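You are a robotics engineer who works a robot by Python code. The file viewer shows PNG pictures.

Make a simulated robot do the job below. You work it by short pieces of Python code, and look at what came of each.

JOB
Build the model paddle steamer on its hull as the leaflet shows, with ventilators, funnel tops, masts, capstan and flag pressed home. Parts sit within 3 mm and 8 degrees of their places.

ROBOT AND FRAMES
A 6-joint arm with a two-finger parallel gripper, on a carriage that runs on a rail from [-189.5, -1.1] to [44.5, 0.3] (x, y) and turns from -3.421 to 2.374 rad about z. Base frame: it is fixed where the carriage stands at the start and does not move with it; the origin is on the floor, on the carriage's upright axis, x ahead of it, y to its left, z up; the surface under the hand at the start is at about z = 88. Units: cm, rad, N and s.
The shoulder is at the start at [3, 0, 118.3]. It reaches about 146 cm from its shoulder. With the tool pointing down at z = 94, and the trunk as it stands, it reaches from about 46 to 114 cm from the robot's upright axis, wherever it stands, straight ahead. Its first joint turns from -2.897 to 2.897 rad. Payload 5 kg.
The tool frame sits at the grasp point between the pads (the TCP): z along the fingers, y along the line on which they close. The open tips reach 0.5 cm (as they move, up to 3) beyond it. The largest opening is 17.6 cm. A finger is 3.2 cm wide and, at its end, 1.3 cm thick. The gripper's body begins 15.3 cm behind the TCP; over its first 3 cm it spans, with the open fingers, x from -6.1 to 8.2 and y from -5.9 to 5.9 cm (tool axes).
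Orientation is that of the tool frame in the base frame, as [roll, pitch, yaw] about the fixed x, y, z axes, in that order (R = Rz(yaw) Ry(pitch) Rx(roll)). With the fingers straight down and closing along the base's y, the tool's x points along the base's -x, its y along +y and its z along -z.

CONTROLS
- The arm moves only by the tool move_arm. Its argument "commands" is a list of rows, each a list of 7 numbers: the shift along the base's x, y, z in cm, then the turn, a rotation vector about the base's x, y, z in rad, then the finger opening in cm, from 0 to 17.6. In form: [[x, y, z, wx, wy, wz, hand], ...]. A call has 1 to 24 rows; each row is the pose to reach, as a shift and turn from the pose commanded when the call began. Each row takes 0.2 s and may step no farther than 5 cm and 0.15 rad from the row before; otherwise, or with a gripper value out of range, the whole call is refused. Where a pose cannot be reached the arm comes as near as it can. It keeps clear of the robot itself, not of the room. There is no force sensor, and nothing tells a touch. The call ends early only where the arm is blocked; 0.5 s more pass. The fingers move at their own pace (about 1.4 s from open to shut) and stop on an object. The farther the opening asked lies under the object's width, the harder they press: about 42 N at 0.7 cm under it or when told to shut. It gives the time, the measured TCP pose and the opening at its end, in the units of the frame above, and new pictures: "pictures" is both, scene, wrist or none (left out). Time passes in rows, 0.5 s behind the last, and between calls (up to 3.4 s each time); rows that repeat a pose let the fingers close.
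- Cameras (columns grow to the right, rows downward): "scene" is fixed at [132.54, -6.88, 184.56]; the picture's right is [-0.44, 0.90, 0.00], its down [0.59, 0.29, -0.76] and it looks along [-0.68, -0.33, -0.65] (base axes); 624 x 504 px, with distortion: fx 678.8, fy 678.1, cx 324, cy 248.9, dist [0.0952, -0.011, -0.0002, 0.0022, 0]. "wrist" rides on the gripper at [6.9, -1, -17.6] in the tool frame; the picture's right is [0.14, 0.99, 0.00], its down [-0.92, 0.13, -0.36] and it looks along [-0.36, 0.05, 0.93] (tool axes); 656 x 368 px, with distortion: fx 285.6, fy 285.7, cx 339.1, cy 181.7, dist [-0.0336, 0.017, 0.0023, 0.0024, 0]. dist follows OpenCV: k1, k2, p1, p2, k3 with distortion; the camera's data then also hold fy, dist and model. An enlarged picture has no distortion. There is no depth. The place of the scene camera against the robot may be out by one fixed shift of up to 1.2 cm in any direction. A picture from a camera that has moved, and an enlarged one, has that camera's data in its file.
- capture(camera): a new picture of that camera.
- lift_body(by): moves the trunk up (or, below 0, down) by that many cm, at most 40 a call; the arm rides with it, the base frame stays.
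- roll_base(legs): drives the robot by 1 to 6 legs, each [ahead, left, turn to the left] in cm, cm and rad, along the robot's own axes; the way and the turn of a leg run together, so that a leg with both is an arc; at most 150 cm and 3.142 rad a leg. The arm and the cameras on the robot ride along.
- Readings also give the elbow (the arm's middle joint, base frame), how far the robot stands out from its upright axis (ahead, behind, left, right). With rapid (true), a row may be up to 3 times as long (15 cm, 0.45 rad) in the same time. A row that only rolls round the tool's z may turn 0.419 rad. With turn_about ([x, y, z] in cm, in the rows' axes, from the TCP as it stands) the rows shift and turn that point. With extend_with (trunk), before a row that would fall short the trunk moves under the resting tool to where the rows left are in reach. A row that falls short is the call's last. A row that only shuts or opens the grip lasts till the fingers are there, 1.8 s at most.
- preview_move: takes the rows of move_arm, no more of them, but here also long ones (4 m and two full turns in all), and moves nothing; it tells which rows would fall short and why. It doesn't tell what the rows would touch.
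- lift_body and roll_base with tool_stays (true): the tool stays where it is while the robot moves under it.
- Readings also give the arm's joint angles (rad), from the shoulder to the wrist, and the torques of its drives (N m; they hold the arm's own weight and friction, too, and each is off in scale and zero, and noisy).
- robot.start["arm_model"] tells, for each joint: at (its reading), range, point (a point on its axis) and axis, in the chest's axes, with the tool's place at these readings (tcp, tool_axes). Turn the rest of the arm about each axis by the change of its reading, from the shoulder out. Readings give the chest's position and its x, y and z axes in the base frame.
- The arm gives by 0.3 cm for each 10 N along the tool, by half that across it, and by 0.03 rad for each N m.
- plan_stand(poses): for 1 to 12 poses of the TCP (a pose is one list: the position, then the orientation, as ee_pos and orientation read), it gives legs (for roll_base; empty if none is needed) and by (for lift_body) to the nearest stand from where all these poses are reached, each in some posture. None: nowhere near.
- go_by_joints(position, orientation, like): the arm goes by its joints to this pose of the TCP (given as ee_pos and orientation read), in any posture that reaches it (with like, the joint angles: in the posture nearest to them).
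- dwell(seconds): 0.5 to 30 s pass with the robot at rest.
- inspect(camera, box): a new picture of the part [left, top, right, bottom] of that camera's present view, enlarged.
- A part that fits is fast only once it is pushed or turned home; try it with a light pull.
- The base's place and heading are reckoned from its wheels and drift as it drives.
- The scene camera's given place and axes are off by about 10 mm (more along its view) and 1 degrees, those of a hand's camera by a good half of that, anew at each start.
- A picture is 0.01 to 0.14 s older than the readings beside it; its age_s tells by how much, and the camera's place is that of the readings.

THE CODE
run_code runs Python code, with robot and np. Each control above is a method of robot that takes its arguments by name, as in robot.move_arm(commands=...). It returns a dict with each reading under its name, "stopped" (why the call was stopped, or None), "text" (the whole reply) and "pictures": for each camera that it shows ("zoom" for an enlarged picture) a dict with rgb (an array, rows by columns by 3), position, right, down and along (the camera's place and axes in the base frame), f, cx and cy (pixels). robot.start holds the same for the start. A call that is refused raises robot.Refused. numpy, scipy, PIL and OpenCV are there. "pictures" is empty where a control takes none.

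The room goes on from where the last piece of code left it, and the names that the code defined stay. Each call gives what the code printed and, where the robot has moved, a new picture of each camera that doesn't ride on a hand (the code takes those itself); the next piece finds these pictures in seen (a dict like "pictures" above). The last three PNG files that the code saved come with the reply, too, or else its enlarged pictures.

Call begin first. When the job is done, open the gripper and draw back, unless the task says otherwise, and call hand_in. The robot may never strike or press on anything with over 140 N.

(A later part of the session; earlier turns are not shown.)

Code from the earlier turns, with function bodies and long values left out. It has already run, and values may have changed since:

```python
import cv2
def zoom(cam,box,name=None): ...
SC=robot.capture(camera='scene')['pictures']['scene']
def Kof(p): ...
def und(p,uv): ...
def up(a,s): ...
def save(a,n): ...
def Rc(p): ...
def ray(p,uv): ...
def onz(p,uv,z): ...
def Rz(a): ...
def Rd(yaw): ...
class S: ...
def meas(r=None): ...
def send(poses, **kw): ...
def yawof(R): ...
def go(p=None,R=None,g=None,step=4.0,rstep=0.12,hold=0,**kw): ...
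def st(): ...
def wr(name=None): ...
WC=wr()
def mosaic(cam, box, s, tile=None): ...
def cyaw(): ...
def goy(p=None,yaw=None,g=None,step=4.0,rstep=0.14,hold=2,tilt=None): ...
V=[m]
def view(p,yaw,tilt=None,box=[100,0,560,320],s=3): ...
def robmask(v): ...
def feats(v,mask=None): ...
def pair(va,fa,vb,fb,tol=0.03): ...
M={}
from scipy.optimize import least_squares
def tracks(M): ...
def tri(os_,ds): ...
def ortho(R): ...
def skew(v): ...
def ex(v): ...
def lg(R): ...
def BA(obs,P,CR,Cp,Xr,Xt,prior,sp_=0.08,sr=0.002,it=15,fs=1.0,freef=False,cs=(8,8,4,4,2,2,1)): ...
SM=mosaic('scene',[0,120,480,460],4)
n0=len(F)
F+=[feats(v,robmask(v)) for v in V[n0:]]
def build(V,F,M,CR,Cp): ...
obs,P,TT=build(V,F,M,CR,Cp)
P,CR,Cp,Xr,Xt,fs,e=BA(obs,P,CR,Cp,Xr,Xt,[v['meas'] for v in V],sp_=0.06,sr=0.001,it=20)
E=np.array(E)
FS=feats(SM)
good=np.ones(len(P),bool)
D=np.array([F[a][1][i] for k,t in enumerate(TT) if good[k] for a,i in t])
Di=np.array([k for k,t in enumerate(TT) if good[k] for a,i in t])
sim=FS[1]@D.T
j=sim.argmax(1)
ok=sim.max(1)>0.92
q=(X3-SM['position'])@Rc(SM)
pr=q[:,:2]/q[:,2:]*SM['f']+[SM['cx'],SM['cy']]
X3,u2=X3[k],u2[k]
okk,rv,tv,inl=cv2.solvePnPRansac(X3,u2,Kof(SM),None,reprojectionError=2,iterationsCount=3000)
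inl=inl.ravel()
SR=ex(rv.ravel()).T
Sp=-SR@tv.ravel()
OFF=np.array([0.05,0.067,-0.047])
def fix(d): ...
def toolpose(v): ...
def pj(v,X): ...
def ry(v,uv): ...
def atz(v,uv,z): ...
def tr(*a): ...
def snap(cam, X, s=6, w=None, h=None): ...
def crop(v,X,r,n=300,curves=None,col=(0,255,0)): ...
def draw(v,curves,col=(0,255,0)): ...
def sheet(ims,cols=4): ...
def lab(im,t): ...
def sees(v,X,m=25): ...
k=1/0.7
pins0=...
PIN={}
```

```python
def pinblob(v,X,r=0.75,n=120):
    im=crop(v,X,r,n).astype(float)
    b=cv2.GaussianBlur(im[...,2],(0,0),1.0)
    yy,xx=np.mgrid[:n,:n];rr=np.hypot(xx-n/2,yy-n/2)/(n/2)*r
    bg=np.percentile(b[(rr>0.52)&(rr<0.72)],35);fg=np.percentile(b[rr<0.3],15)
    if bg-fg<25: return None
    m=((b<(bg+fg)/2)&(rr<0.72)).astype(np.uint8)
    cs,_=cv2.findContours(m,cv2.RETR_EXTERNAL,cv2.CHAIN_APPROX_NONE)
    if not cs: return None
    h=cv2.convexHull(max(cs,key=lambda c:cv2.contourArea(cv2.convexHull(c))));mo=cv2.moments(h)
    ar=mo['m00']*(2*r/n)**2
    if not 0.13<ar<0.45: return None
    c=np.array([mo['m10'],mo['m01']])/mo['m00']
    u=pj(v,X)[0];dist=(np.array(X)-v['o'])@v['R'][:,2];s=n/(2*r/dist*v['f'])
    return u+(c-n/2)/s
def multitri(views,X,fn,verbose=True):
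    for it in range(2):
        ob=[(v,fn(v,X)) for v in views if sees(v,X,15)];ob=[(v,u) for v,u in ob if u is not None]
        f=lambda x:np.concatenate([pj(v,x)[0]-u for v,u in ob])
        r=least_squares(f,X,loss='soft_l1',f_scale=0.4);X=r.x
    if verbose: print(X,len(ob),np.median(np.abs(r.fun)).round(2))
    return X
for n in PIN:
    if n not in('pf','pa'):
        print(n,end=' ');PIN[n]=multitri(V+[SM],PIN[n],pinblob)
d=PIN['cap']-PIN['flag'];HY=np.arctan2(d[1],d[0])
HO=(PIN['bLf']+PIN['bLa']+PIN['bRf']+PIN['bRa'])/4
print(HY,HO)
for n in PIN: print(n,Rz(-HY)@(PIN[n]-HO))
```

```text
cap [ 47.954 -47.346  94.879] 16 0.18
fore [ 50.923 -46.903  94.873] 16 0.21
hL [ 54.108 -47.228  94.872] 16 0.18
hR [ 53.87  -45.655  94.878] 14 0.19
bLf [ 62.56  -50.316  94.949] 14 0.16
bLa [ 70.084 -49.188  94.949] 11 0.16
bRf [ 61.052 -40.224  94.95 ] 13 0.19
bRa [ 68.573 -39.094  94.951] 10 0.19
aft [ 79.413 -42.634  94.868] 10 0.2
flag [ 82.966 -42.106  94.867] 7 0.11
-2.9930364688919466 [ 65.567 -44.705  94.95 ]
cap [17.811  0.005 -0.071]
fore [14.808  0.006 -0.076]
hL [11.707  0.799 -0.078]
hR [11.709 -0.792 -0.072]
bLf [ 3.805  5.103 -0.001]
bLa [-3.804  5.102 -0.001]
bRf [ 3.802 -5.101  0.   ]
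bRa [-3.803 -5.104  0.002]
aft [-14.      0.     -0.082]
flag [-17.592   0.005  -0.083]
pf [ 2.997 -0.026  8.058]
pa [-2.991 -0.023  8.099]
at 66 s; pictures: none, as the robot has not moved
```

```python
from scipy.ndimage import map_coordinates
def circ(c,r,n=36,a0=0,a1=2*np.pi):
    a=np.linspace(a0,a1,n+1);return np.array(c,float)+r*np.c_[np.cos(a),np.sin(a),0*a]
def seg(a,b,n=12): return np.linspace(np.array(a,float),np.array(b,float),n)
def xf(c,yaw,L): return [np.array(c,float)+np.atleast_2d(l)@Rz(yaw).T for l in L]
def rect(a,b,z=0,m=0.1,n=12):
    return [seg([-a+m,s*b,z],[a-m,s*b,z],n) for s in(1,-1)]+[seg([s*a,-b+m,z],[s*a,b-m,z],n) for s in(1,-1)]
def fimg(v):
    if 'fi' not in v: v['fi']=cv2.GaussianBlur(v['rgb'],(0,0),0.7)
    return v['fi']
def findedge(v,curves,rcm,thr=3):
    U=[];N=[];D=[]
    for c in curves:
        q=pj(v,c);t=np.gradient(q,axis=0);t/=np.linalg.norm(t,axis=1)[:,None]+1e-9
        U.append(q);N.append(np.c_[-t[:,1],t[:,0]]);D.append((c-v['o'])@v['R'][:,2])
    U=np.vstack(U);N=np.vstack(N);D=np.concatenate(D)
    rp=max(2.5,rcm*v['f']/np.median(D));s=np.arange(-rp-1,rp+1.01,0.25)
    pts=U[:,None,:]+s[None,:,None]*N[:,None,:]
    im=fimg(v);Hh,Ww=im.shape[:2]
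    ok=(U[:,0]>rp+4)&(U[:,0]<Ww-rp-4)&(U[:,1]>rp+4)&(U[:,1]<Hh-rp-4)
    if 'mask' in v: ok&=v['mask'][np.clip(U[:,1].astype(int),0,Hh-1),np.clip(U[:,0].astype(int),0,Ww-1)]>0
    pr=np.stack([map_coordinates(im[...,k],[pts[...,1],pts[...,0]],order=1,output=np.float32) for k in range(3)],-1)
    g=np.linalg.norm(pr[:,8:]-pr[:,:-8],axis=2)/2;sc=s[4:-4]
    g=cv2.GaussianBlur(g,(9,1),1.5)
    j=g.argmax(1);gm=g.max(1);ok&=(gm>thr)&(j>0)&(j<g.shape[1]-1)
    return U+sc[j][:,None]*N,N,ok
def edgefit(views,model,x0,rng=(0.2,0.1,0.06),free=None,thr=3,verbose=True,fs=0.4):
    x=np.array(x0,float);free=list(range(len(x))) if free is None else list(free)
    import inspect as _i
    mv=(lambda x,v:model(x)) if len([p for p in _i.signature(model).parameters.values() if p.default is p.empty])==1 else model
    for rc in rng:
        Ed=[findedge(v,mv(x,v),rc,thr) for v in views]
        def f(y):
            z=x.copy();z[free]=y
            return np.concatenate([((pj(v,np.vstack(mv(z,v)))-U)*N).sum(1)[ok] for v,(U,N,ok) in zip(views,Ed)]+[(y-np.array(x0,float)[free])*0.3])
        r=least_squares(f,x[free],loss='soft_l1',f_scale=fs)
        r=least_squares(f,r.x,loss='cauchy',f_scale=fs*1.5);x[free]=r.x
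    if verbose: print(x,'n',len(r.fun),'med',np.median(np.abs(r.fun)).round(2))
    return x
def show(views,X,r,curves=None,name='a.png',n=300,cols=5,mx=10):
    vs=[(i,v) for i,v in enumerate(views) if sees(v,X,15)]
    if len(vs)>mx: vs=[vs[int(k)] for k in np.linspace(0,len(vs)-1,mx)]
    im=sheet([lab(crop(v,X,r,n,curves(v) if callable(curves) else curves),i) for i,v in vs],cols)
    if name: save(im,name)
    return im
ALL=V+[SM]
R_={}
for n,a,b in [('cabA',(9,673,341),(13,1096,235)),('cabB',(9,658,476),(13,952,214)),('dkA',(9,840,451),(13,954,412)),('dkB',(9,818,573),(13,821,395)),('b1A',(9,509,482),(17,724,633)),('b1B',(9,502,627),(17,748,472)),('b2A',(9,926,580),(13,795,505)),('b2B',(9,1023,675),(13,685,609)),('f1',(9,496,735),(17,744,401)),('f2',(9,1113,518),(13,895,671)),('t1',(9,929,827),(17,142,174)),('t2',(9,190,389),(17,1023,716))]:
    X,e_=tr((V[a[0]],a[1:]),(V[b[0]],b[1:]))
    r0=0.3 if n[0]=='b' else 0.45
    print(n,end=' ');R_[n]=edgefit([v for v in ALL if sees(v,X,15)],lambda x:[circ(x[:3],x[3])],[*X,r0])
for a,b in [('cabA','cabB'),('dkA','dkB'),('b1A','b1B'),('b2A','b2B')]:
    d=R_[b][:3]-R_[a][:3];print(a,np.linalg.norm(d),np.arctan2(d[1],d[0]))
show(ALL,(R_['b1A'][:3]+R_['b1B'][:3])/2,5.5,[circ(R_[k][:3],R_[k][3]) for k in R_],'a.png')
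show(ALL,(R_['b2A'][:3]+R_['b2B'][:3])/2,5.5,[circ(R_[k][:3],R_[k][3]) for k in R_],'b.png')
X,_=tr((V[9],(325,260)),(V[17],(853,848)));print(X)
show(ALL,X,4,None,'c.png',mx=15);
```

```text
cabA [ 34.086 -55.412  91.355   0.452] n 596 med 0.25
cabB [ 28.082 -55.439  91.361   0.45 ] n 633 med 0.25
dkA [ 30.213 -63.435  90.756   0.457] n 596 med 0.25
dkB [ 24.219 -63.462  90.752   0.458] n 520 med 0.25
b1A [ 26.349 -48.442  89.565   0.288] n 670 med 0.25
b1B [ 18.742 -48.474  89.551   0.29 ] n 421 med 0.25
b2A [ 24.115 -69.022  89.554   0.291] n 559 med 0.25
b2B [ 19.592 -75.168  89.486   0.291] n 305 med 0.25
f1 [ 15.043 -49.304  93.47    0.441] n 337 med 0.25
f2 [ 29.462 -75.151  93.471   0.436] n 330 med 0.25
t1 [ 10.343 -72.034  90.468   0.425] n 188 med 0.25
t2 [ 28.784 -33.942  89.571   0.428] n 41 med 0.0
cabA 6.003974398971854 -3.137108645985864
dkA 5.9942982618976535 -3.1369324234182785
b1A 7.606598717343615 -3.137423570910458
b2A 7.631177409430091 -2.205242808156302
[ 35.462 -41.087  91.918]
at 66 s; pictures: a.png, b.png, c.png
```

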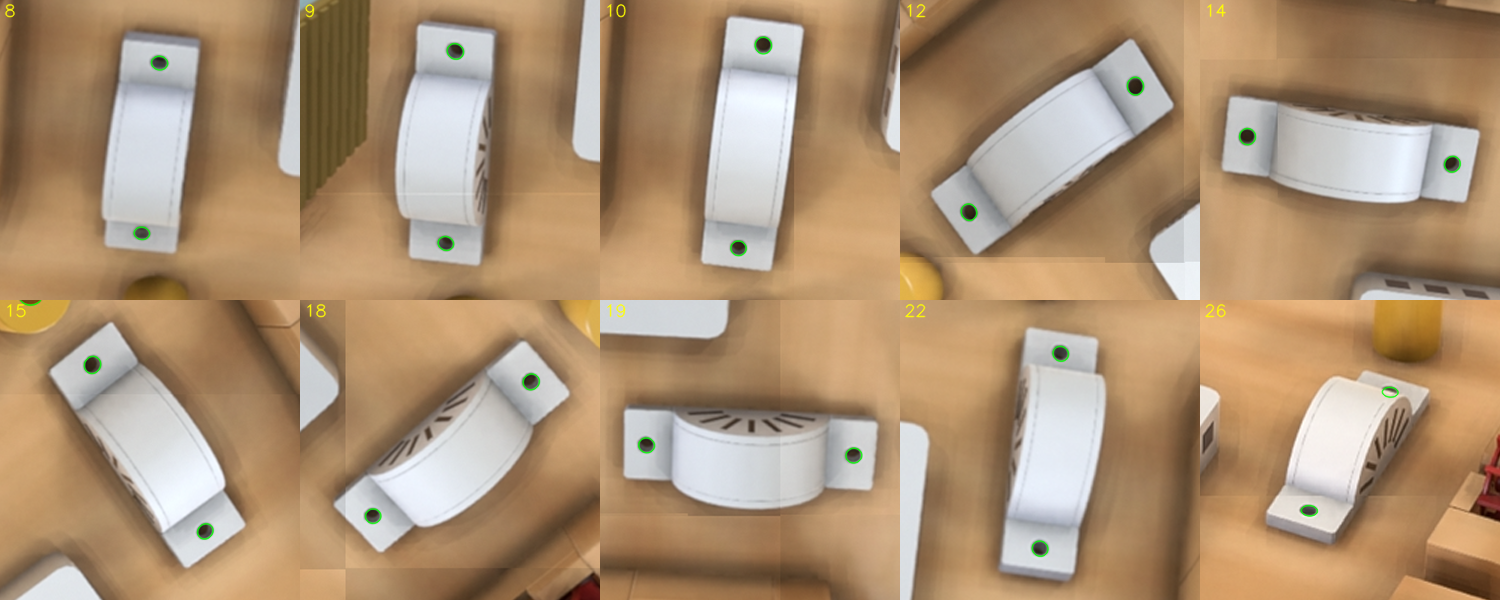

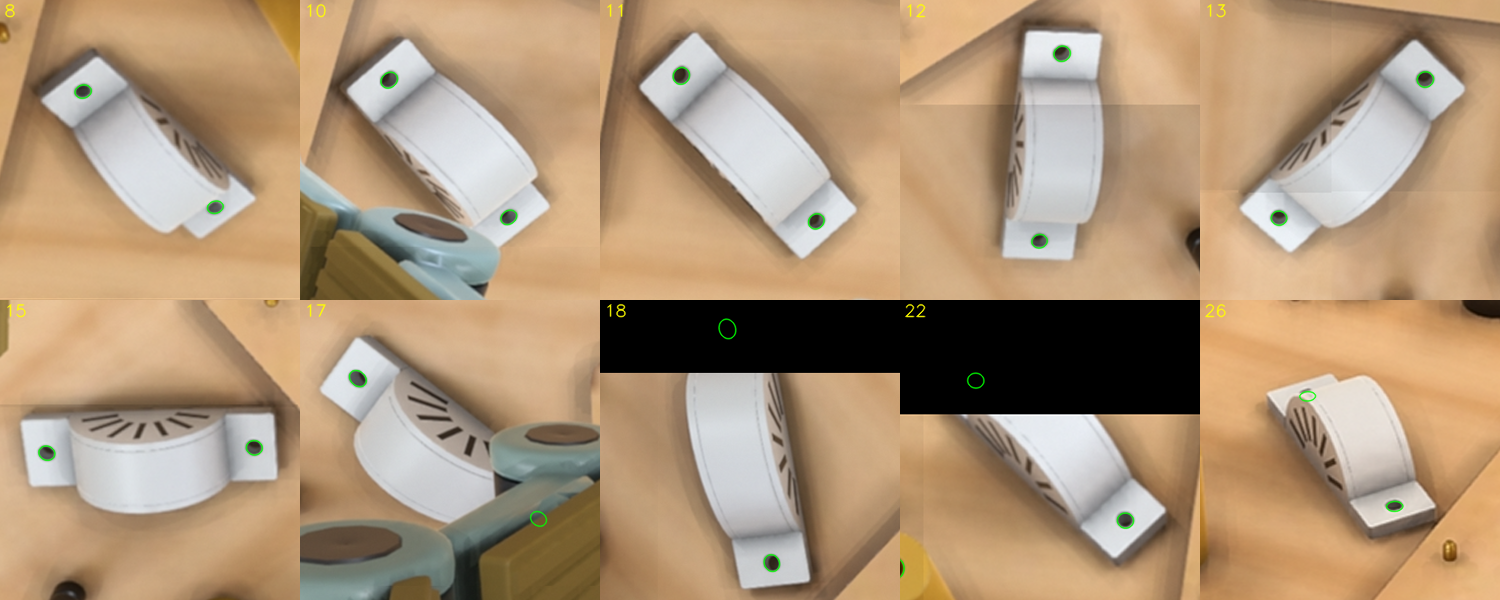

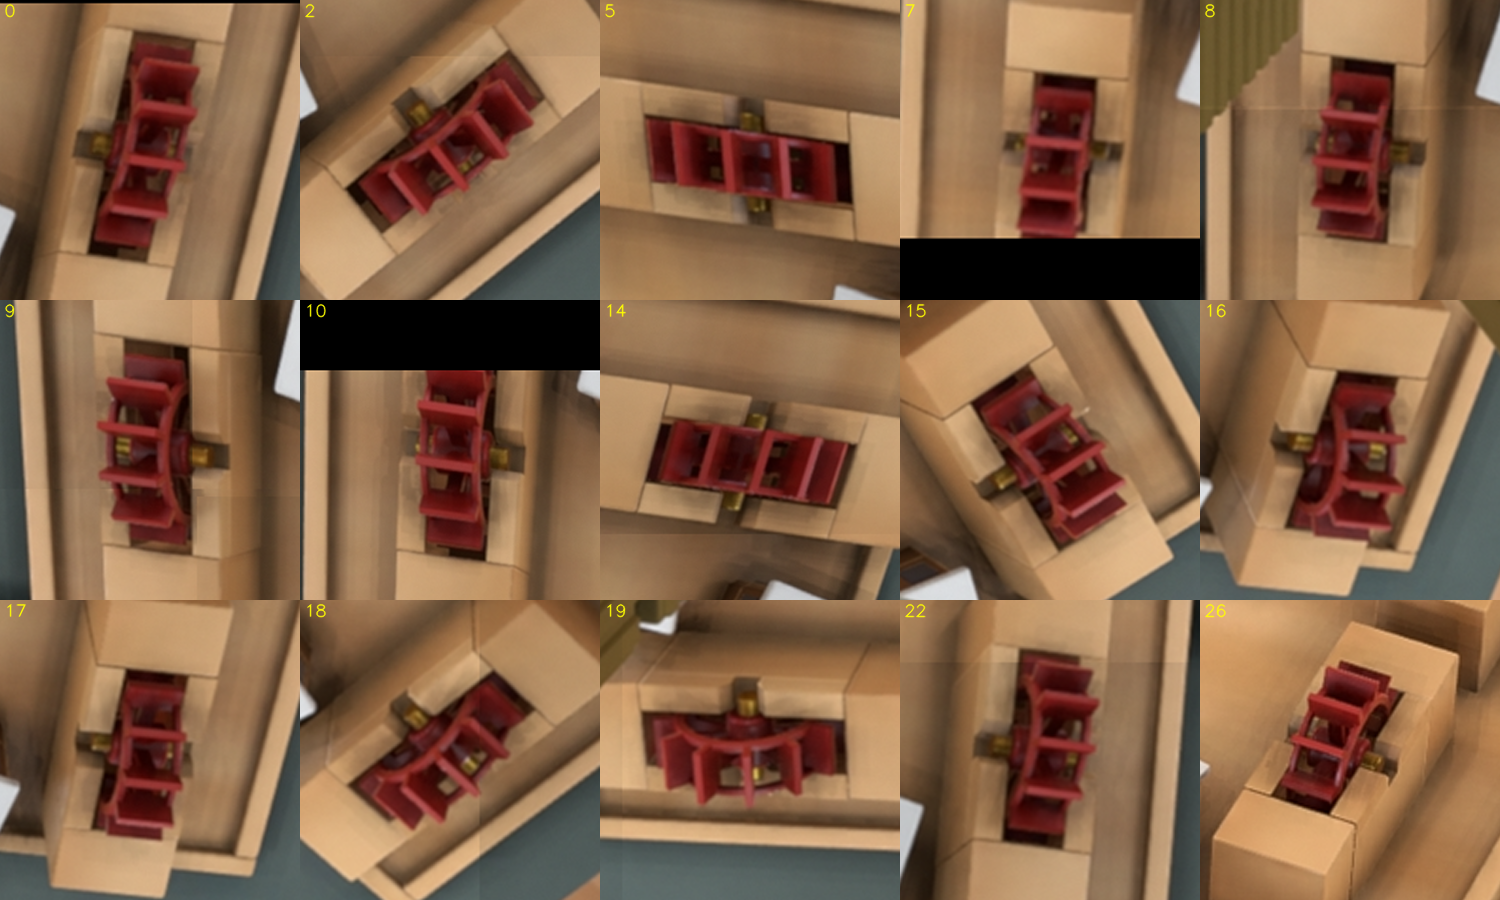

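```python
def ortho_im(v,c,yaw,a,b,res=0.02,grid=1.0):
    xs=np.arange(-a,a,res);ys=np.arange(b,-b,-res);Xg,Yg=np.meshgrid(xs,ys)
    W_=np.array(c,float)+np.c_[Xg.ravel(),Yg.ravel(),0*Xg.ravel()]@Rz(yaw).T
    u=pj(v,W_).astype(np.float32).reshape(*Xg.shape,2)
    im=cv2.remap(v['rgb'],u[...,0],u[...,1],cv2.INTER_CUBIC)
    if grid:
        for gx in np.arange(-np.floor(a/grid)*grid,a,grid):
            for gy in np.arange(-np.floor(b/grid)*grid,b,grid):
                cv2.circle(im,(int(round((gx+a)/res)),int(round((b-gy)/res))),2 if abs(gx)<1e-6 or abs(gy)<1e-6 else 1,(0,255,0) if abs(gx)+abs(gy)>1e-6 else (0,0,255),-1)
    return im
HZ=94.56
def hull(u,v=0,z=None): 
    p=HO+Rz(HY)@np.array([u,v,0.]);p[2]=HZ if z is None else z;return p
ims=[lab(ortho_im(V[i],hull(0,5.1,94.65),HY,5.5,2.5),i) for i in(1,4,5)]+[lab(ortho_im(V[i],hull(0,-5.1,94.65),HY,5.5,2.5),i) for i in(1,3,6)]
ims+=[lab(ortho_im(V[i],[35.5,-41.1,92.3],0,5.5,2.5),i) for i in(8,9,14)]+[lab(ortho_im(V[i],[24.5,-41.2,92.3],0,5.5,2.5),i) for i in(10,14,17)]
save(sheet(ims,3),'a.png')
```

```text
at 66 s; pictures: a.png
```

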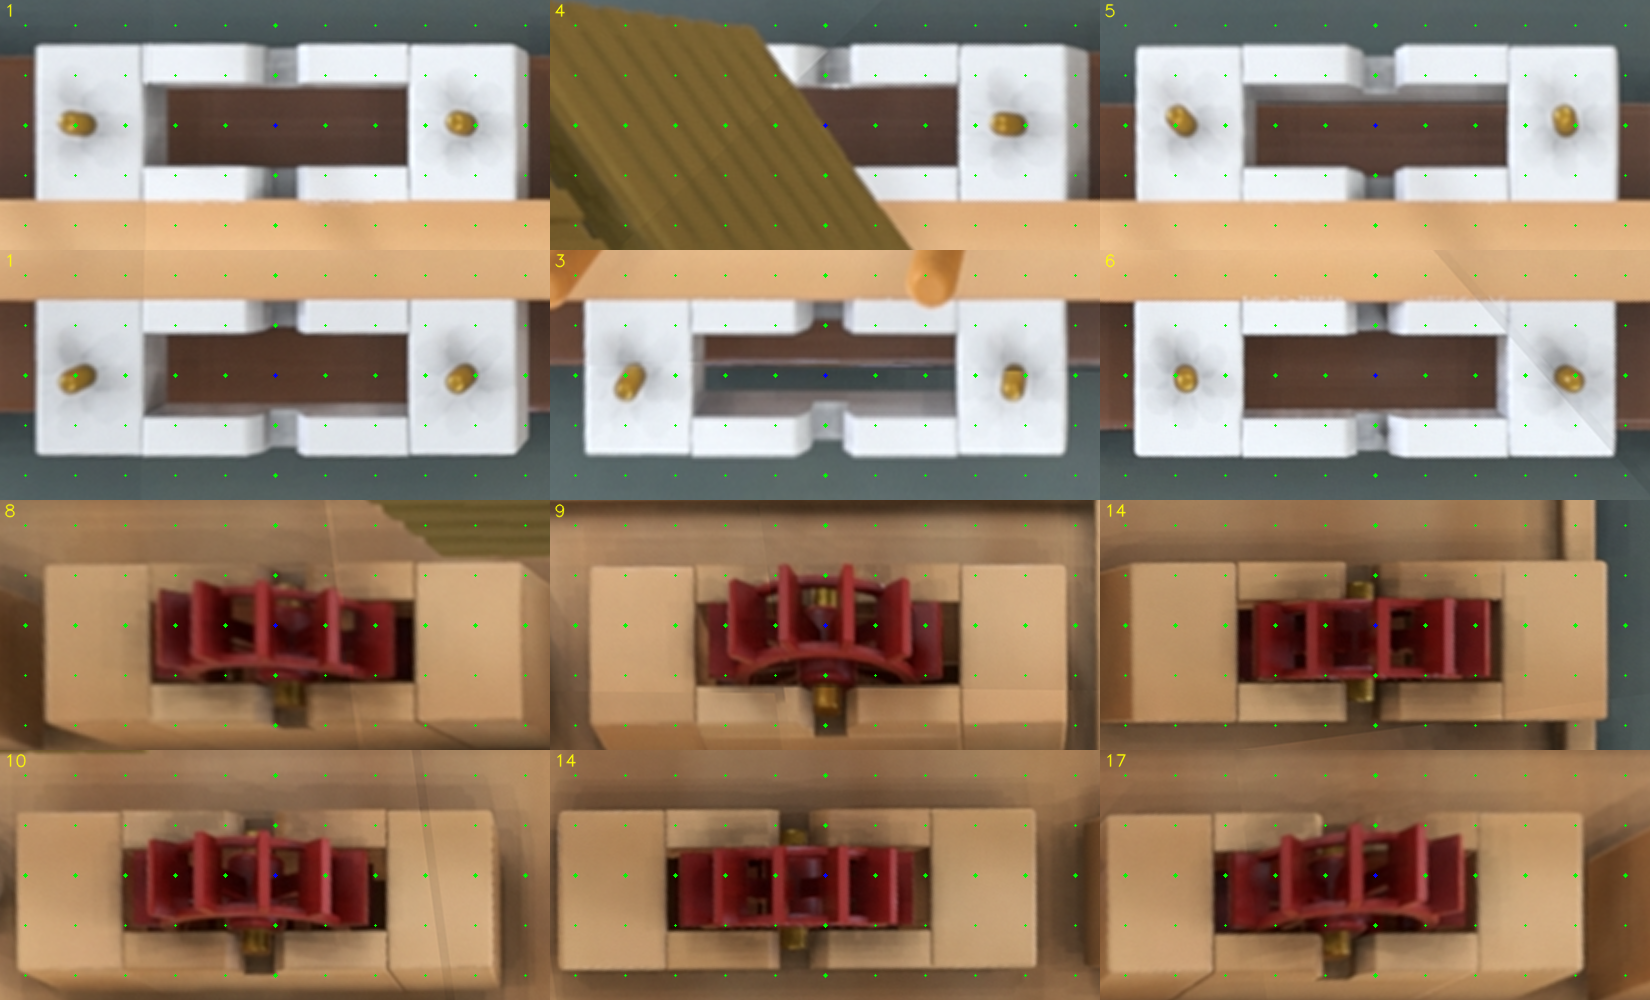

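```python
def cradle(x):
    L=[seg([s*2.9,t*x[5],0],[s*4.6,t*x[5],0],8) for s in(1,-1) for t in (1,-1)]+[seg([s*x[4],-1.4,0],[s*x[4],1.4,0],10) for s in(1,-1)]+[seg([s*2.65,-1.4,0],[s*2.65,1.4,0],10) for s in(1,-1)]
    return xf(x[:3],x[3],L)
def vis(X): return [v for v in ALL if sees(v,X,15)]
R_['c1']=edgefit(vis([35.5,-41.4,92.3]),cradle,[35.48,-41.42,92.2,0,4.75,1.55],rng=(0.15,0.1,0.06))
R_['c2']=edgefit(vis([24.5,-41.4,92.3]),cradle,[24.08,-41.47,92.2,0,4.75,1.55],rng=(0.15,0.1,0.06))
R_['sL']=edgefit(vis(hull(0,5.1)),cradle,[*hull(0,5.1,94.62),HY,4.8,1.58],rng=(0.15,0.1,0.06))
R_['sR']=edgefit(vis(hull(0,-5.1)),cradle,[*hull(0,-5.1,94.62),HY,4.8,1.58],rng=(0.15,0.1,0.06))
print(hull(0,5.1),hull(0,-5.1))
box=lambda x:xf(x[:3],x[3],rect(x[4],x[5],m=0.7))
c=(R_['cabA'][:3]+R_['cabB'][:3])/2
R_['cab']=edgefit(vis(c),box,[*c,0.004,8,2.5],rng=(0.6,0.3,0.1,0.06));print(c)
c=(R_['dkA'][:3]+R_['dkB'][:3])/2
a=atz(V[9],[[822,244],[940,260],[742,692],[852,698]],90.755);print(a)
R_['dk']=edgefit(vis(c),box,[*a.mean(0),0.004,10.7,2.9],rng=(0.4,0.2,0.1,0.06));print(c)
wh=[tr((V[9],a),(V[17],b))[0] for a,b in [((431,122),(751,928)),((509,152),(692,911)),((485,249),(718,848)),((408,220),(779,867))]];print(np.array(wh))
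d=wh[1]-wh[0]
box2=lambda x:xf(x[:3],x[3],rect(x[4],x[5],m=0.3))
R_['wh']=edgefit(vis(np.mean(wh,0)),box2,[*np.mean(wh,0),np.arctan2(d[1],d[0]),np.linalg.norm(d)/2,np.linalg.norm(wh[2]-wh[1])/2])
X,_=tr((V[17],(522,314)),(V[13],(591,234)));print(X)
R_['hatch']=edgefit(vis(X),box2,[X[0],X[1],90.25,0.05,1.0,1.55],rng=(0.3,0.15,0.08,0.05))
show(ALL,R_['wh'][:3]-[0,0,1],3.5,box2(R_['wh']),'a.png',mx=15)
show(ALL,R_['hatch'][:3],2.5,box2(R_['hatch']),'b.png',mx=10);
show(ALL,R_['cab'][:3],9,box(R_['cab'])+box(R_['dk']),'c.png',mx=6,n=500,cols=3);
```

```text
[ 35.514 -41.394  92.048   0.005   4.789   1.587] n 953 med 0.27
[ 24.018 -41.453  92.056   0.005   4.792   1.589] n 809 med 0.27
[ 66.335 -49.797  94.623  -2.993   4.806   1.557] n 823 med 0.25
[ 64.808 -39.604  94.614  -2.993   4.807   1.552] n 824 med 0.25
[ 66.322 -49.749  94.56 ] [ 64.812 -39.662  94.56 ]
[ 31.09  -55.424  91.348   0.004   7.511   2.407] n 736 med 0.25
[ 31.084 -55.426  91.358]
[[ 38.795 -61.045  90.755]
 [ 38.841 -66.048  90.755]
 [ 17.365 -60.829  90.755]
 [ 17.775 -66.36   90.755]]
[ 28.142 -63.446  90.738   0.005  10.693   2.876] n 609 med 0.25
[ 27.216 -63.448  90.754]
[[ 41.147 -45.093  91.587]
 [ 40.497 -48.122  91.553]
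 [ 36.736 -47.322  91.37 ]
 [ 37.426 -44.242  91.431]]
[ 38.938 -46.182  91.565  -1.79    1.571   1.977] n 705 med 0.25
[ 13.494 -58.188  89.88 ]
[ 13.487 -58.208  90.241  -0.149   1.004   1.602] n 571 med 0.25
at 66 s; pictures: a.png, b.png, c.png
```

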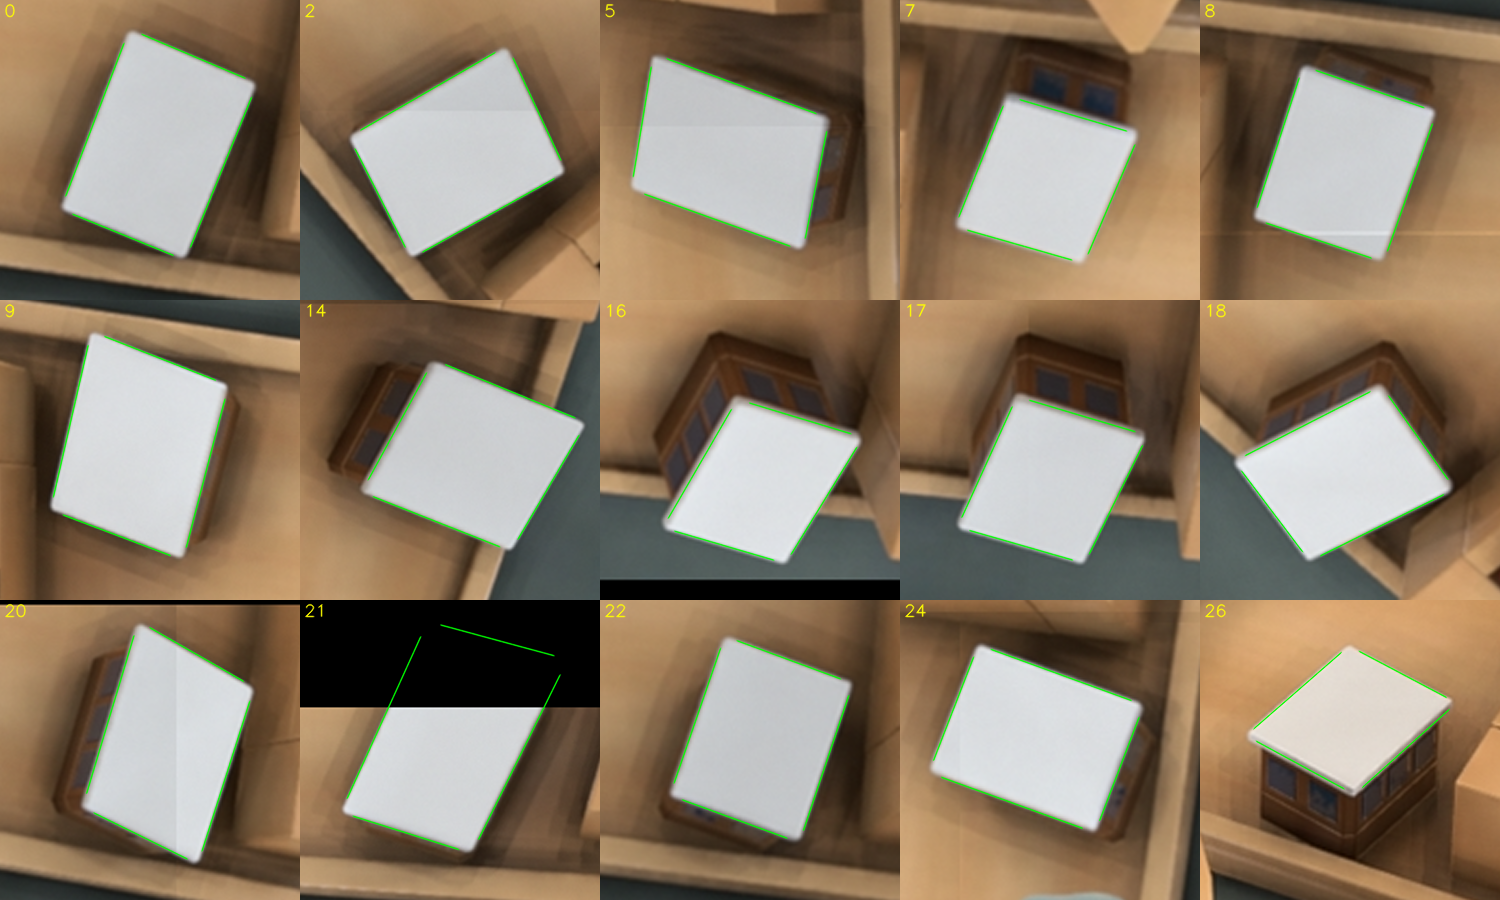

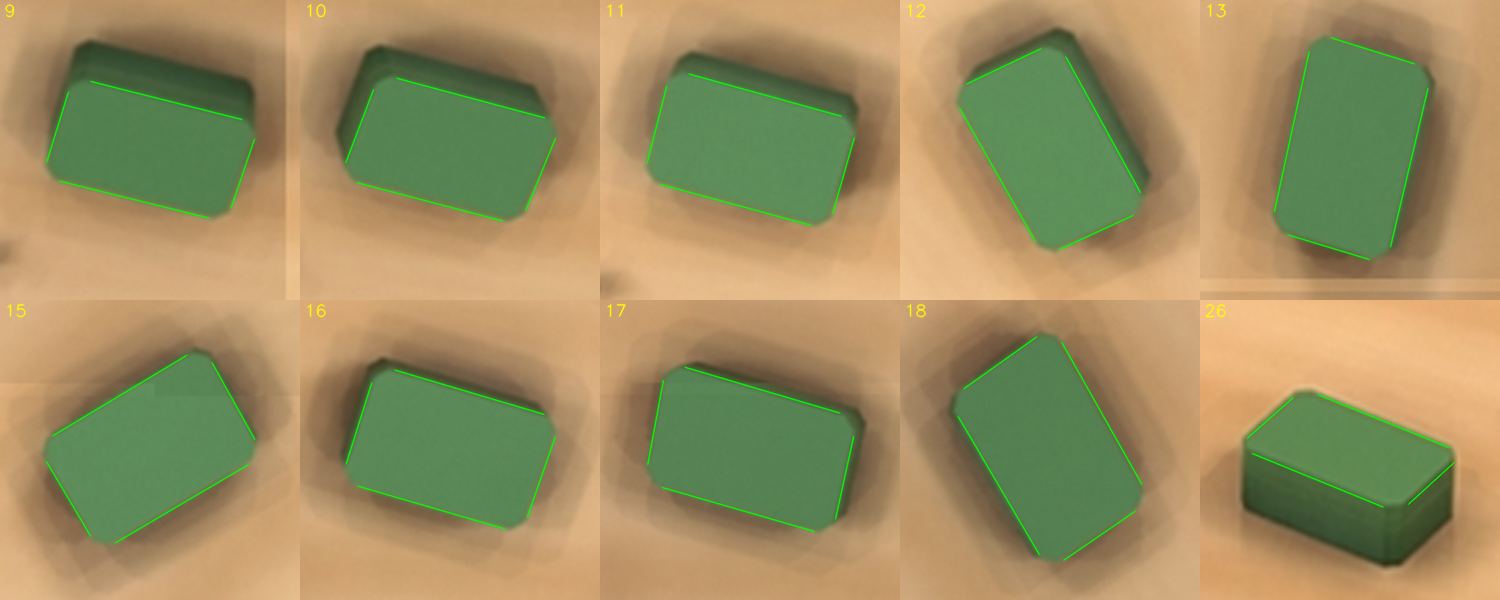

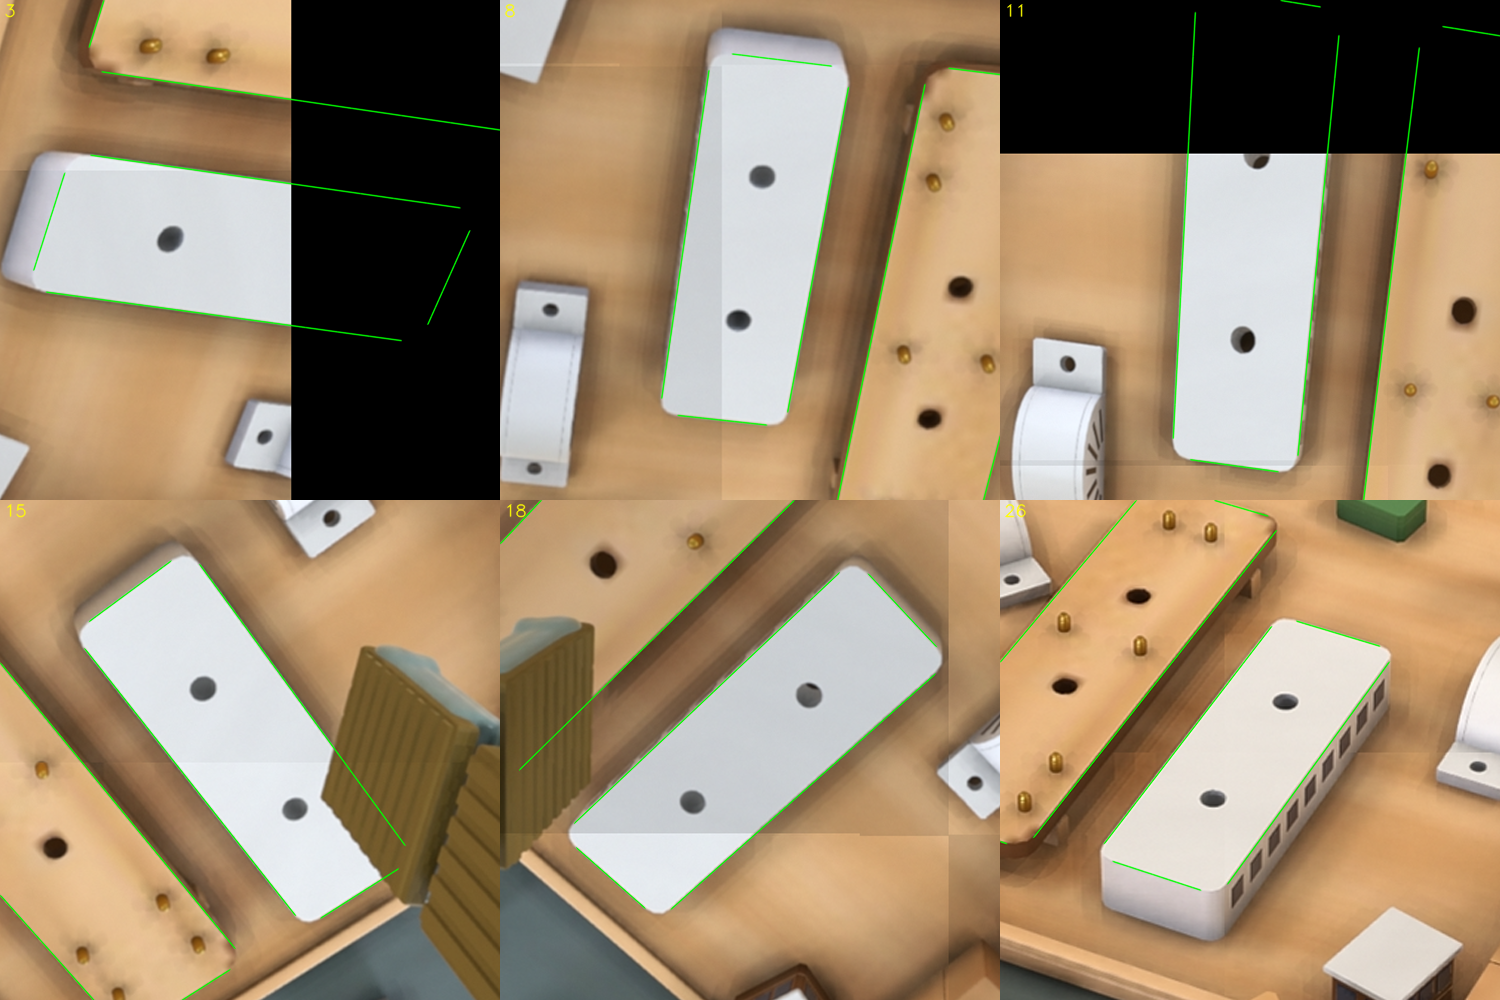

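```python
goy([50,-56,112],-3.14,g=3,hold=4);st()
tip=S.p+[0,0,-1.5]
a=snap('wrist',tip);b=snap('scene',tip)
def padmodel(v_,gap,zt,x0=0,y0=0,hw=1.6):
    tp,tR=toolpose(v_)
    L=[]
    for s in(1,-1):
        y=y0+s*gap/2
        L+=[seg([x0+hw,y,zt-3.5],[x0+hw,y,zt]),seg([x0+hw,y,zt],[x0-hw,y,zt]),seg([x0-hw,y,zt],[x0-hw,y,zt-3.5]),seg([x0+hw,y,zt],[x0+hw,y+s*1.3,zt])]
    return [tp+l@tR.T for l in L]
L=padmodel(a,2.95,2.95)
save(sheet([crop(a,tip,3.2,750,L),crop(b,tip,4,750,L)],2),'a.png')
FT=[(a,b)]
goy(None,-1.57,hold=3);st()
a=snap('wrist',tip);b=snap('scene',tip);FT.append((a,b))
L=padmodel(a,2.95,2.95)
save(sheet([crop(a,tip,3.2,750,L),crop(b,tip,4,750,L)],2),'b.png')
```

```text
cmd [ 50. -56. 112.] yaw -3.140 err [-0.03 -0.1  -0.11] rot [-0.001 -0.003  0.   ] gap 2.93 tq [-4.61, -62.95, 1.98, -18.1, 0.26, 0.62, 0.36] q [0.873, 0.499, 0.0, 1.799, 0.002, 0.843, 2.267] chest [0.01, 0.12, 118.28]
cmd [ 50. -56. 112.] yaw -1.570 err [0.01 0.07 0.04] rot [ 0.    -0.005  0.002] gap 2.93 tq [-5.93, -60.32, 2.99, -18.32, 0.22, 0.61, 0.35] q [0.873, 0.497, 0.0, 1.799, 0.005, 0.843, 0.693] chest [0.01, 0.12, 118.28]
at 73 s; pictures: scene, a.png, b.png
```

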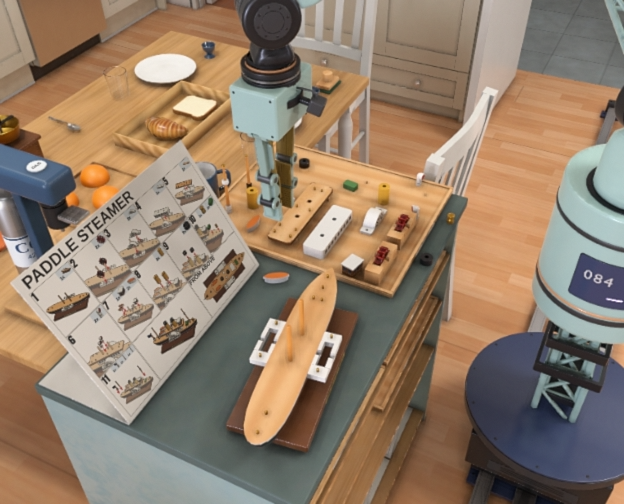

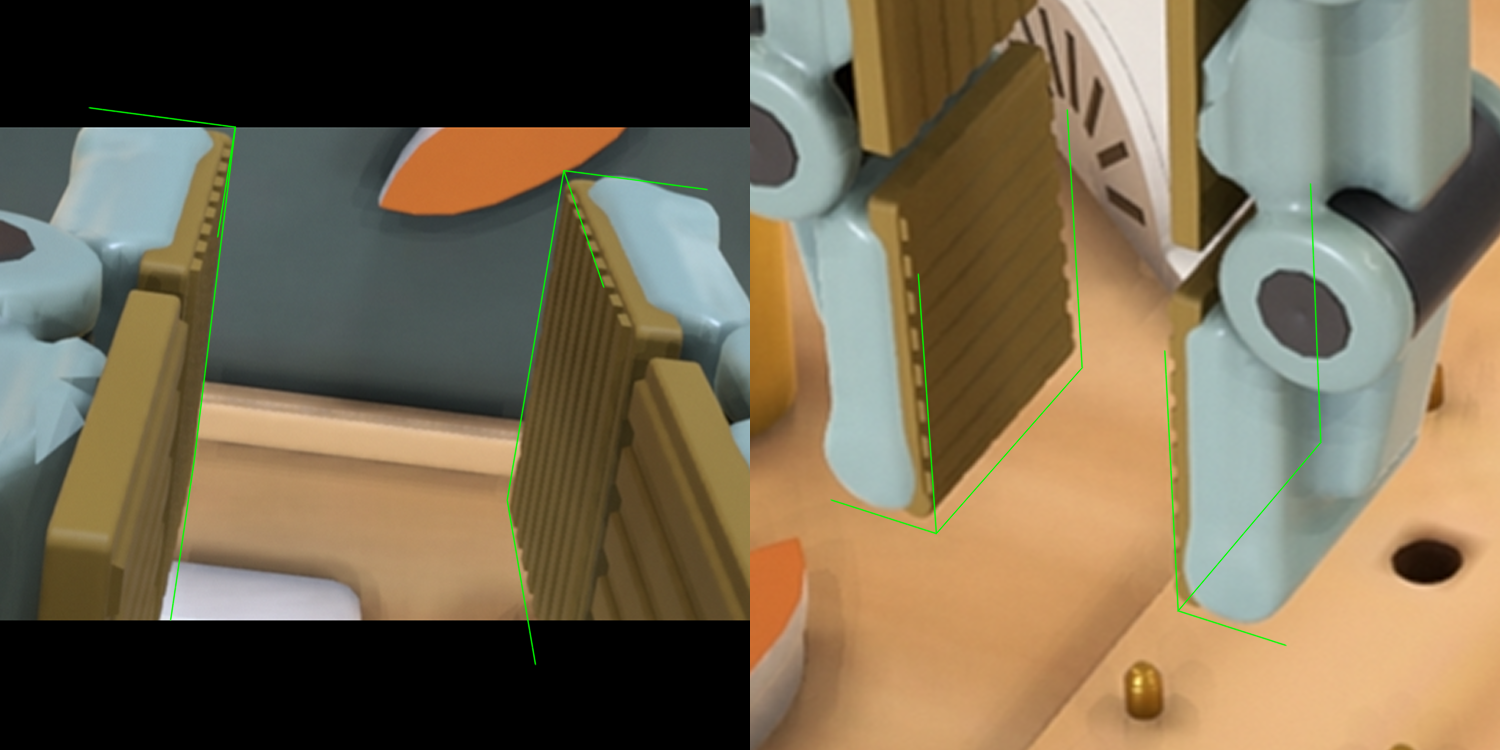

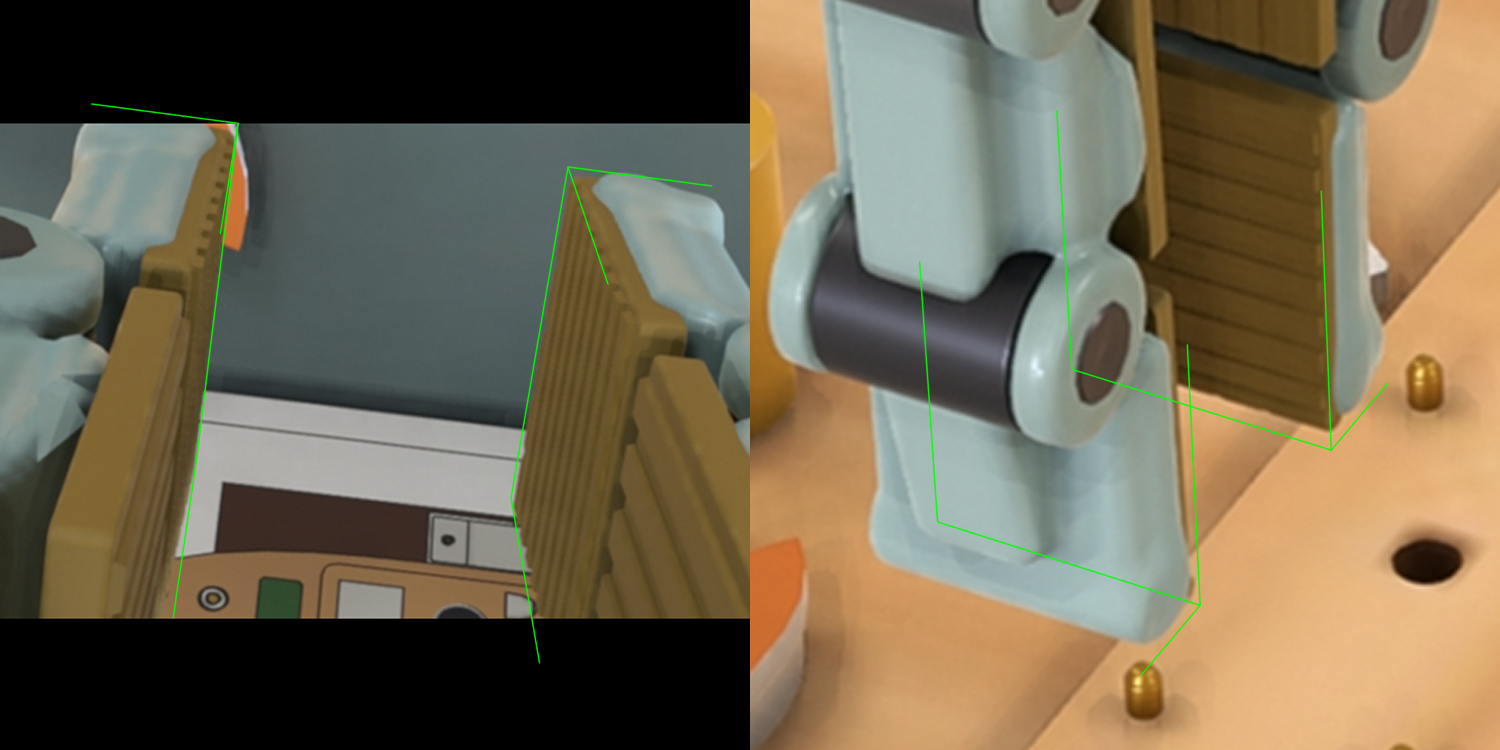

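```python
TIP=2.82
def mv(p,yaw=None,g=None,**k):
    # p is the true wanted TCP position
    return goy(np.array(p,float)-OFF,yaw,g,**k)
def cur(): return S.p+OFF
def dz(d,step=1.0,hold=2,**k): return go(S.p+[0,0,d],step=step,hold=hold,**k)
def toz(z,step=1.0,hold=2,**k): return dz(z-cur()[2],step,hold,**k)
def grip(g,hold=2):
    r=go(g=g,hold=hold);print('gap',r['finger_gap']);return r
def prev(p,yaw):
    rv=lg(Rd(yaw)@S.R.T)
    return robot.preview_move(commands=[[*map(float,np.array(p)-S.p),*map(float,rv),float(S.g)]])['text']
print(prev([24,-41.45,95.2],0))
c=R_['c1']
mv([c[0],c[1],108],c[3],g=3.0);toz(98.5,step=2,hold=3);st()
a=snap('wrist',c[:3]+[0,0,1],s=5,w=125,h=130)
x=edgefit([a],cradle,c,free=[0,1,3],rng=(0.2,0.1,0.06));print(x-c,toolpose(a)[0]-cur())
save(draw(a,cradle(x)),'a.png')
b=snap('scene',c[:3]+[0,0,2]);save(b['rgb'],'b.png')
```

```text
every row is in reach
cmd [ 35.464 -41.461  98.547] yaw 0.005 err [-0.134  0.031 -0.007] rot [ 0.001  0.    -0.003] gap 2.93 tq [-6.53, -50.77, 2.93, -8.95, -0.01, 0.48, 0.35] q [0.906, 0.456, 0.0, 2.344, 0.0, 0.342, -0.911] chest [-0.0, 0.12, 118.28]
[ 35.501 -41.38   92.048   0.003   4.789   1.587] n 72 med 0.66
[-0.014  0.015  0.    -0.002  0.     0.   ] [-0.092 -0.018  0.02 ]
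at 78 s; pictures: scene, a.png, b.png
```

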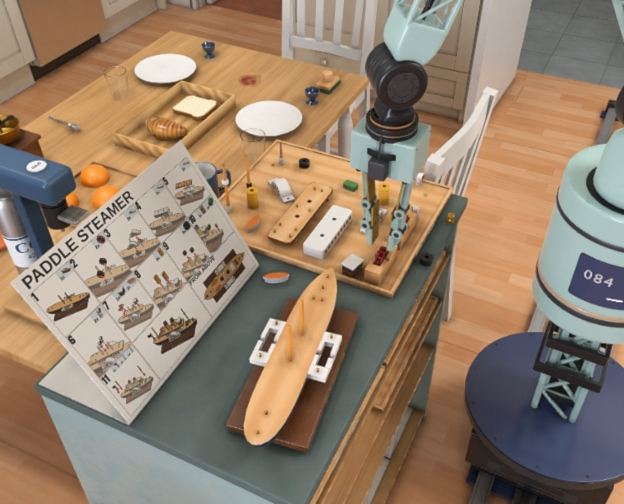

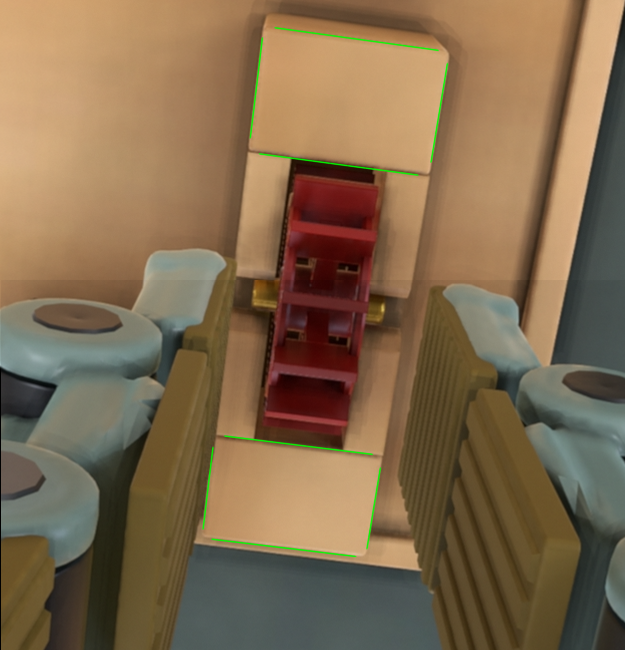

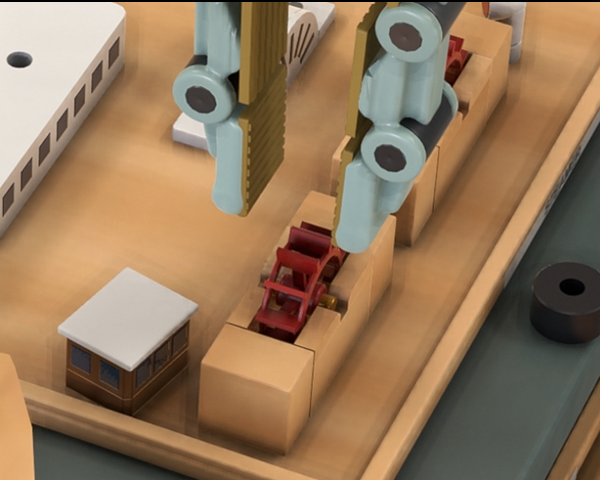

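```python
toz(95.25,hold=3);st()
grip(2.0);grip(1.0,hold=3);st()
a=snap('wrist',c[:3]+[0,0,1],s=5,w=125,h=150)
x=edgefit([a],cradle,c,free=[0,1,3],rng=(0.2,0.1,0.06));print(x-c,toolpose(a)[0]-cur())
def rel(v,p,yaw):
    tp,tR=toolpose(v);return tR.T@(np.array(p)-tp),(yaw-yawof(tR)+np.pi)%(2*np.pi)-np.pi
print(rel(a,x[:3],x[3]))
A0=a
b=snap('scene',c[:3]+[0,0,2])
save(sheet([draw(a,cradle(x)),b['rgb']]),'a.png')
```

```text
cmd [ 35.464 -41.461  95.297] yaw 0.005 err [ 0.146  0.041 -0.087] rot [ 0.001  0.    -0.003] gap 2.93 tq [-5.51, -52.06, 2.39, -6.51, 0.25, 0.66, 0.31] q [0.906, 0.513, 0.0, 2.361, 0.0, 0.267, -0.909] chest [0.01, 0.11, 118.28]
gap 2.05
gap 1.53
cmd [ 35.464 -41.461  95.297] yaw 0.005 err [ 0.156  0.051 -0.077] rot [ 0.001  0.    -0.003] gap 1.53 tq [-4.95, -52.03, 0.37, -6.71, 0.14, 0.63, -0.13] q [0.906, 0.513, 0.0, 2.361, 0.0, 0.267, -0.909] chest [0.01, 0.12, 118.28]
[ 35.622 -41.336  92.048   0.031   4.789   1.587] n 63 med 1.12
[0.108 0.058 0.    0.027 0.    0.   ] [ 0.053 -0.008 -0.015]
(array([-0.055,  0.064,  3.187]), np.float64(0.029900254004081805))
at 82 s; pictures: scene, a.png
```

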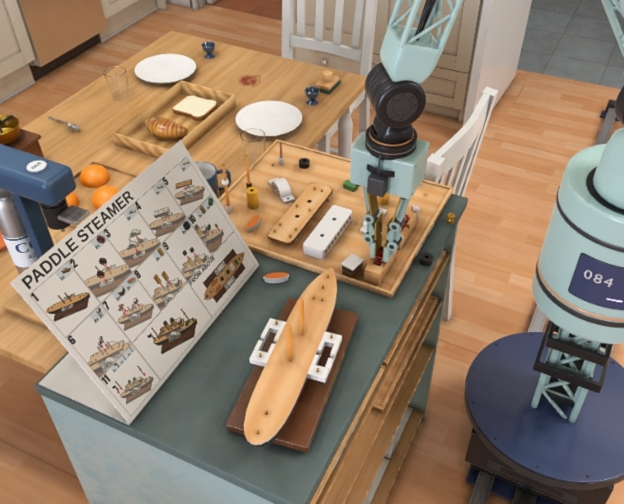

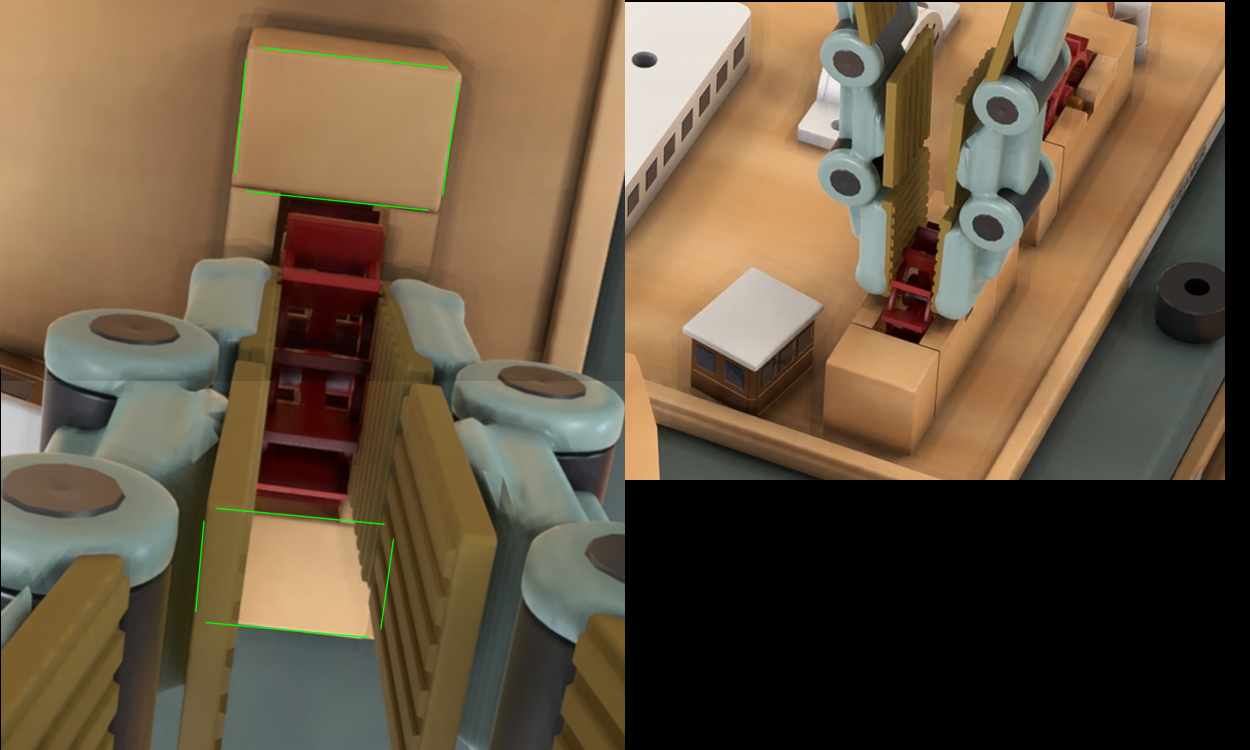

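```python
import itertools
def fmask(v,gap=None):
    gap=S.last['finger_gap'] if gap is None else gap
    tp,tR=toolpose(v);m=np.full(v['rgb'].shape[:2],255,np.uint8);h=gap/2
    dzz=-(10-np.sqrt(100-(h-2.2)**2))
    for s in(1,-1):
        bs=[list(itertools.product((-1.62,1.62),(h-0.04,h+1.4),(-2+dzz,2.95+dzz))),list(itertools.product((-1.95,1.95),(h+0.15,h+2.9),(-0.6+dzz,-8.5+dzz))),list(itertools.product((-1.62,1.62),(h,h+1),(-1.6+dzz,-6.5+dzz))),
            list(itertools.product((-1.7,1.7),(h+0.1,h+2.9),(-7+dzz,)))+list(itertools.product((-1.7,1.7),(2.0,5),(-14,)))]
        for b_ in bs:
            q=pj(v,tp+(np.array(b_)*[1,s,1])@tR.T);cv2.fillConvexPoly(m,cv2.convexHull(np.int32(q)),0)
    m[v['rgb'].sum(2)==0]=0
    v['mask']=cv2.erode(m,np.ones((7,7),np.uint8));return v
def wsnap(X,s=5,w=125,h=140): return fmask(snap('wrist',X,s,w,h))
def drawm(v,L):
    im=draw(v,L)
    if 'mask' in v: im[v['mask']==0]=(im[v['mask']==0]*0.7).astype(np.uint8)
    return im
fmask(a)
x=edgefit([a],cradle,c,free=[0,1],rng=(0.2,0.1,0.06));print(x-c,rel(a,x[:3],x[3]));REL=rel(a,x[:3],x[3])[0]
im0=drawm(a,cradle(x))
toz(98.5,step=0.8);toz(109,step=3);st()
a=wsnap(cur()-[0,0,3]);b=snap('scene',cur()-[0,0,3])
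save(sheet([im0,a['rgb'],b['rgb']]),'a.png')
```

```text
[ 35.626 -41.451  92.048   0.005   4.789   1.587] n 43 med 0.54
[ 0.112 -0.057  0.     0.     0.     0.   ] (array([-0.059, -0.051,  3.187]), np.float64(0.0033274598113175458))
cmd [ 35.464 -41.461 109.047] yaw 0.005 err [0.066 0.061 0.013] rot [ 0.001  0.    -0.003] gap 1.53 tq [-5.41, -45.03, 2.77, -11.65, 0.46, 0.33, 0.34] q [0.906, 0.293, 0.0, 2.265, 0.0, 0.583, -0.911] chest [0.02, 0.11, 118.28]
at 84 s; pictures: scene, a.png
```

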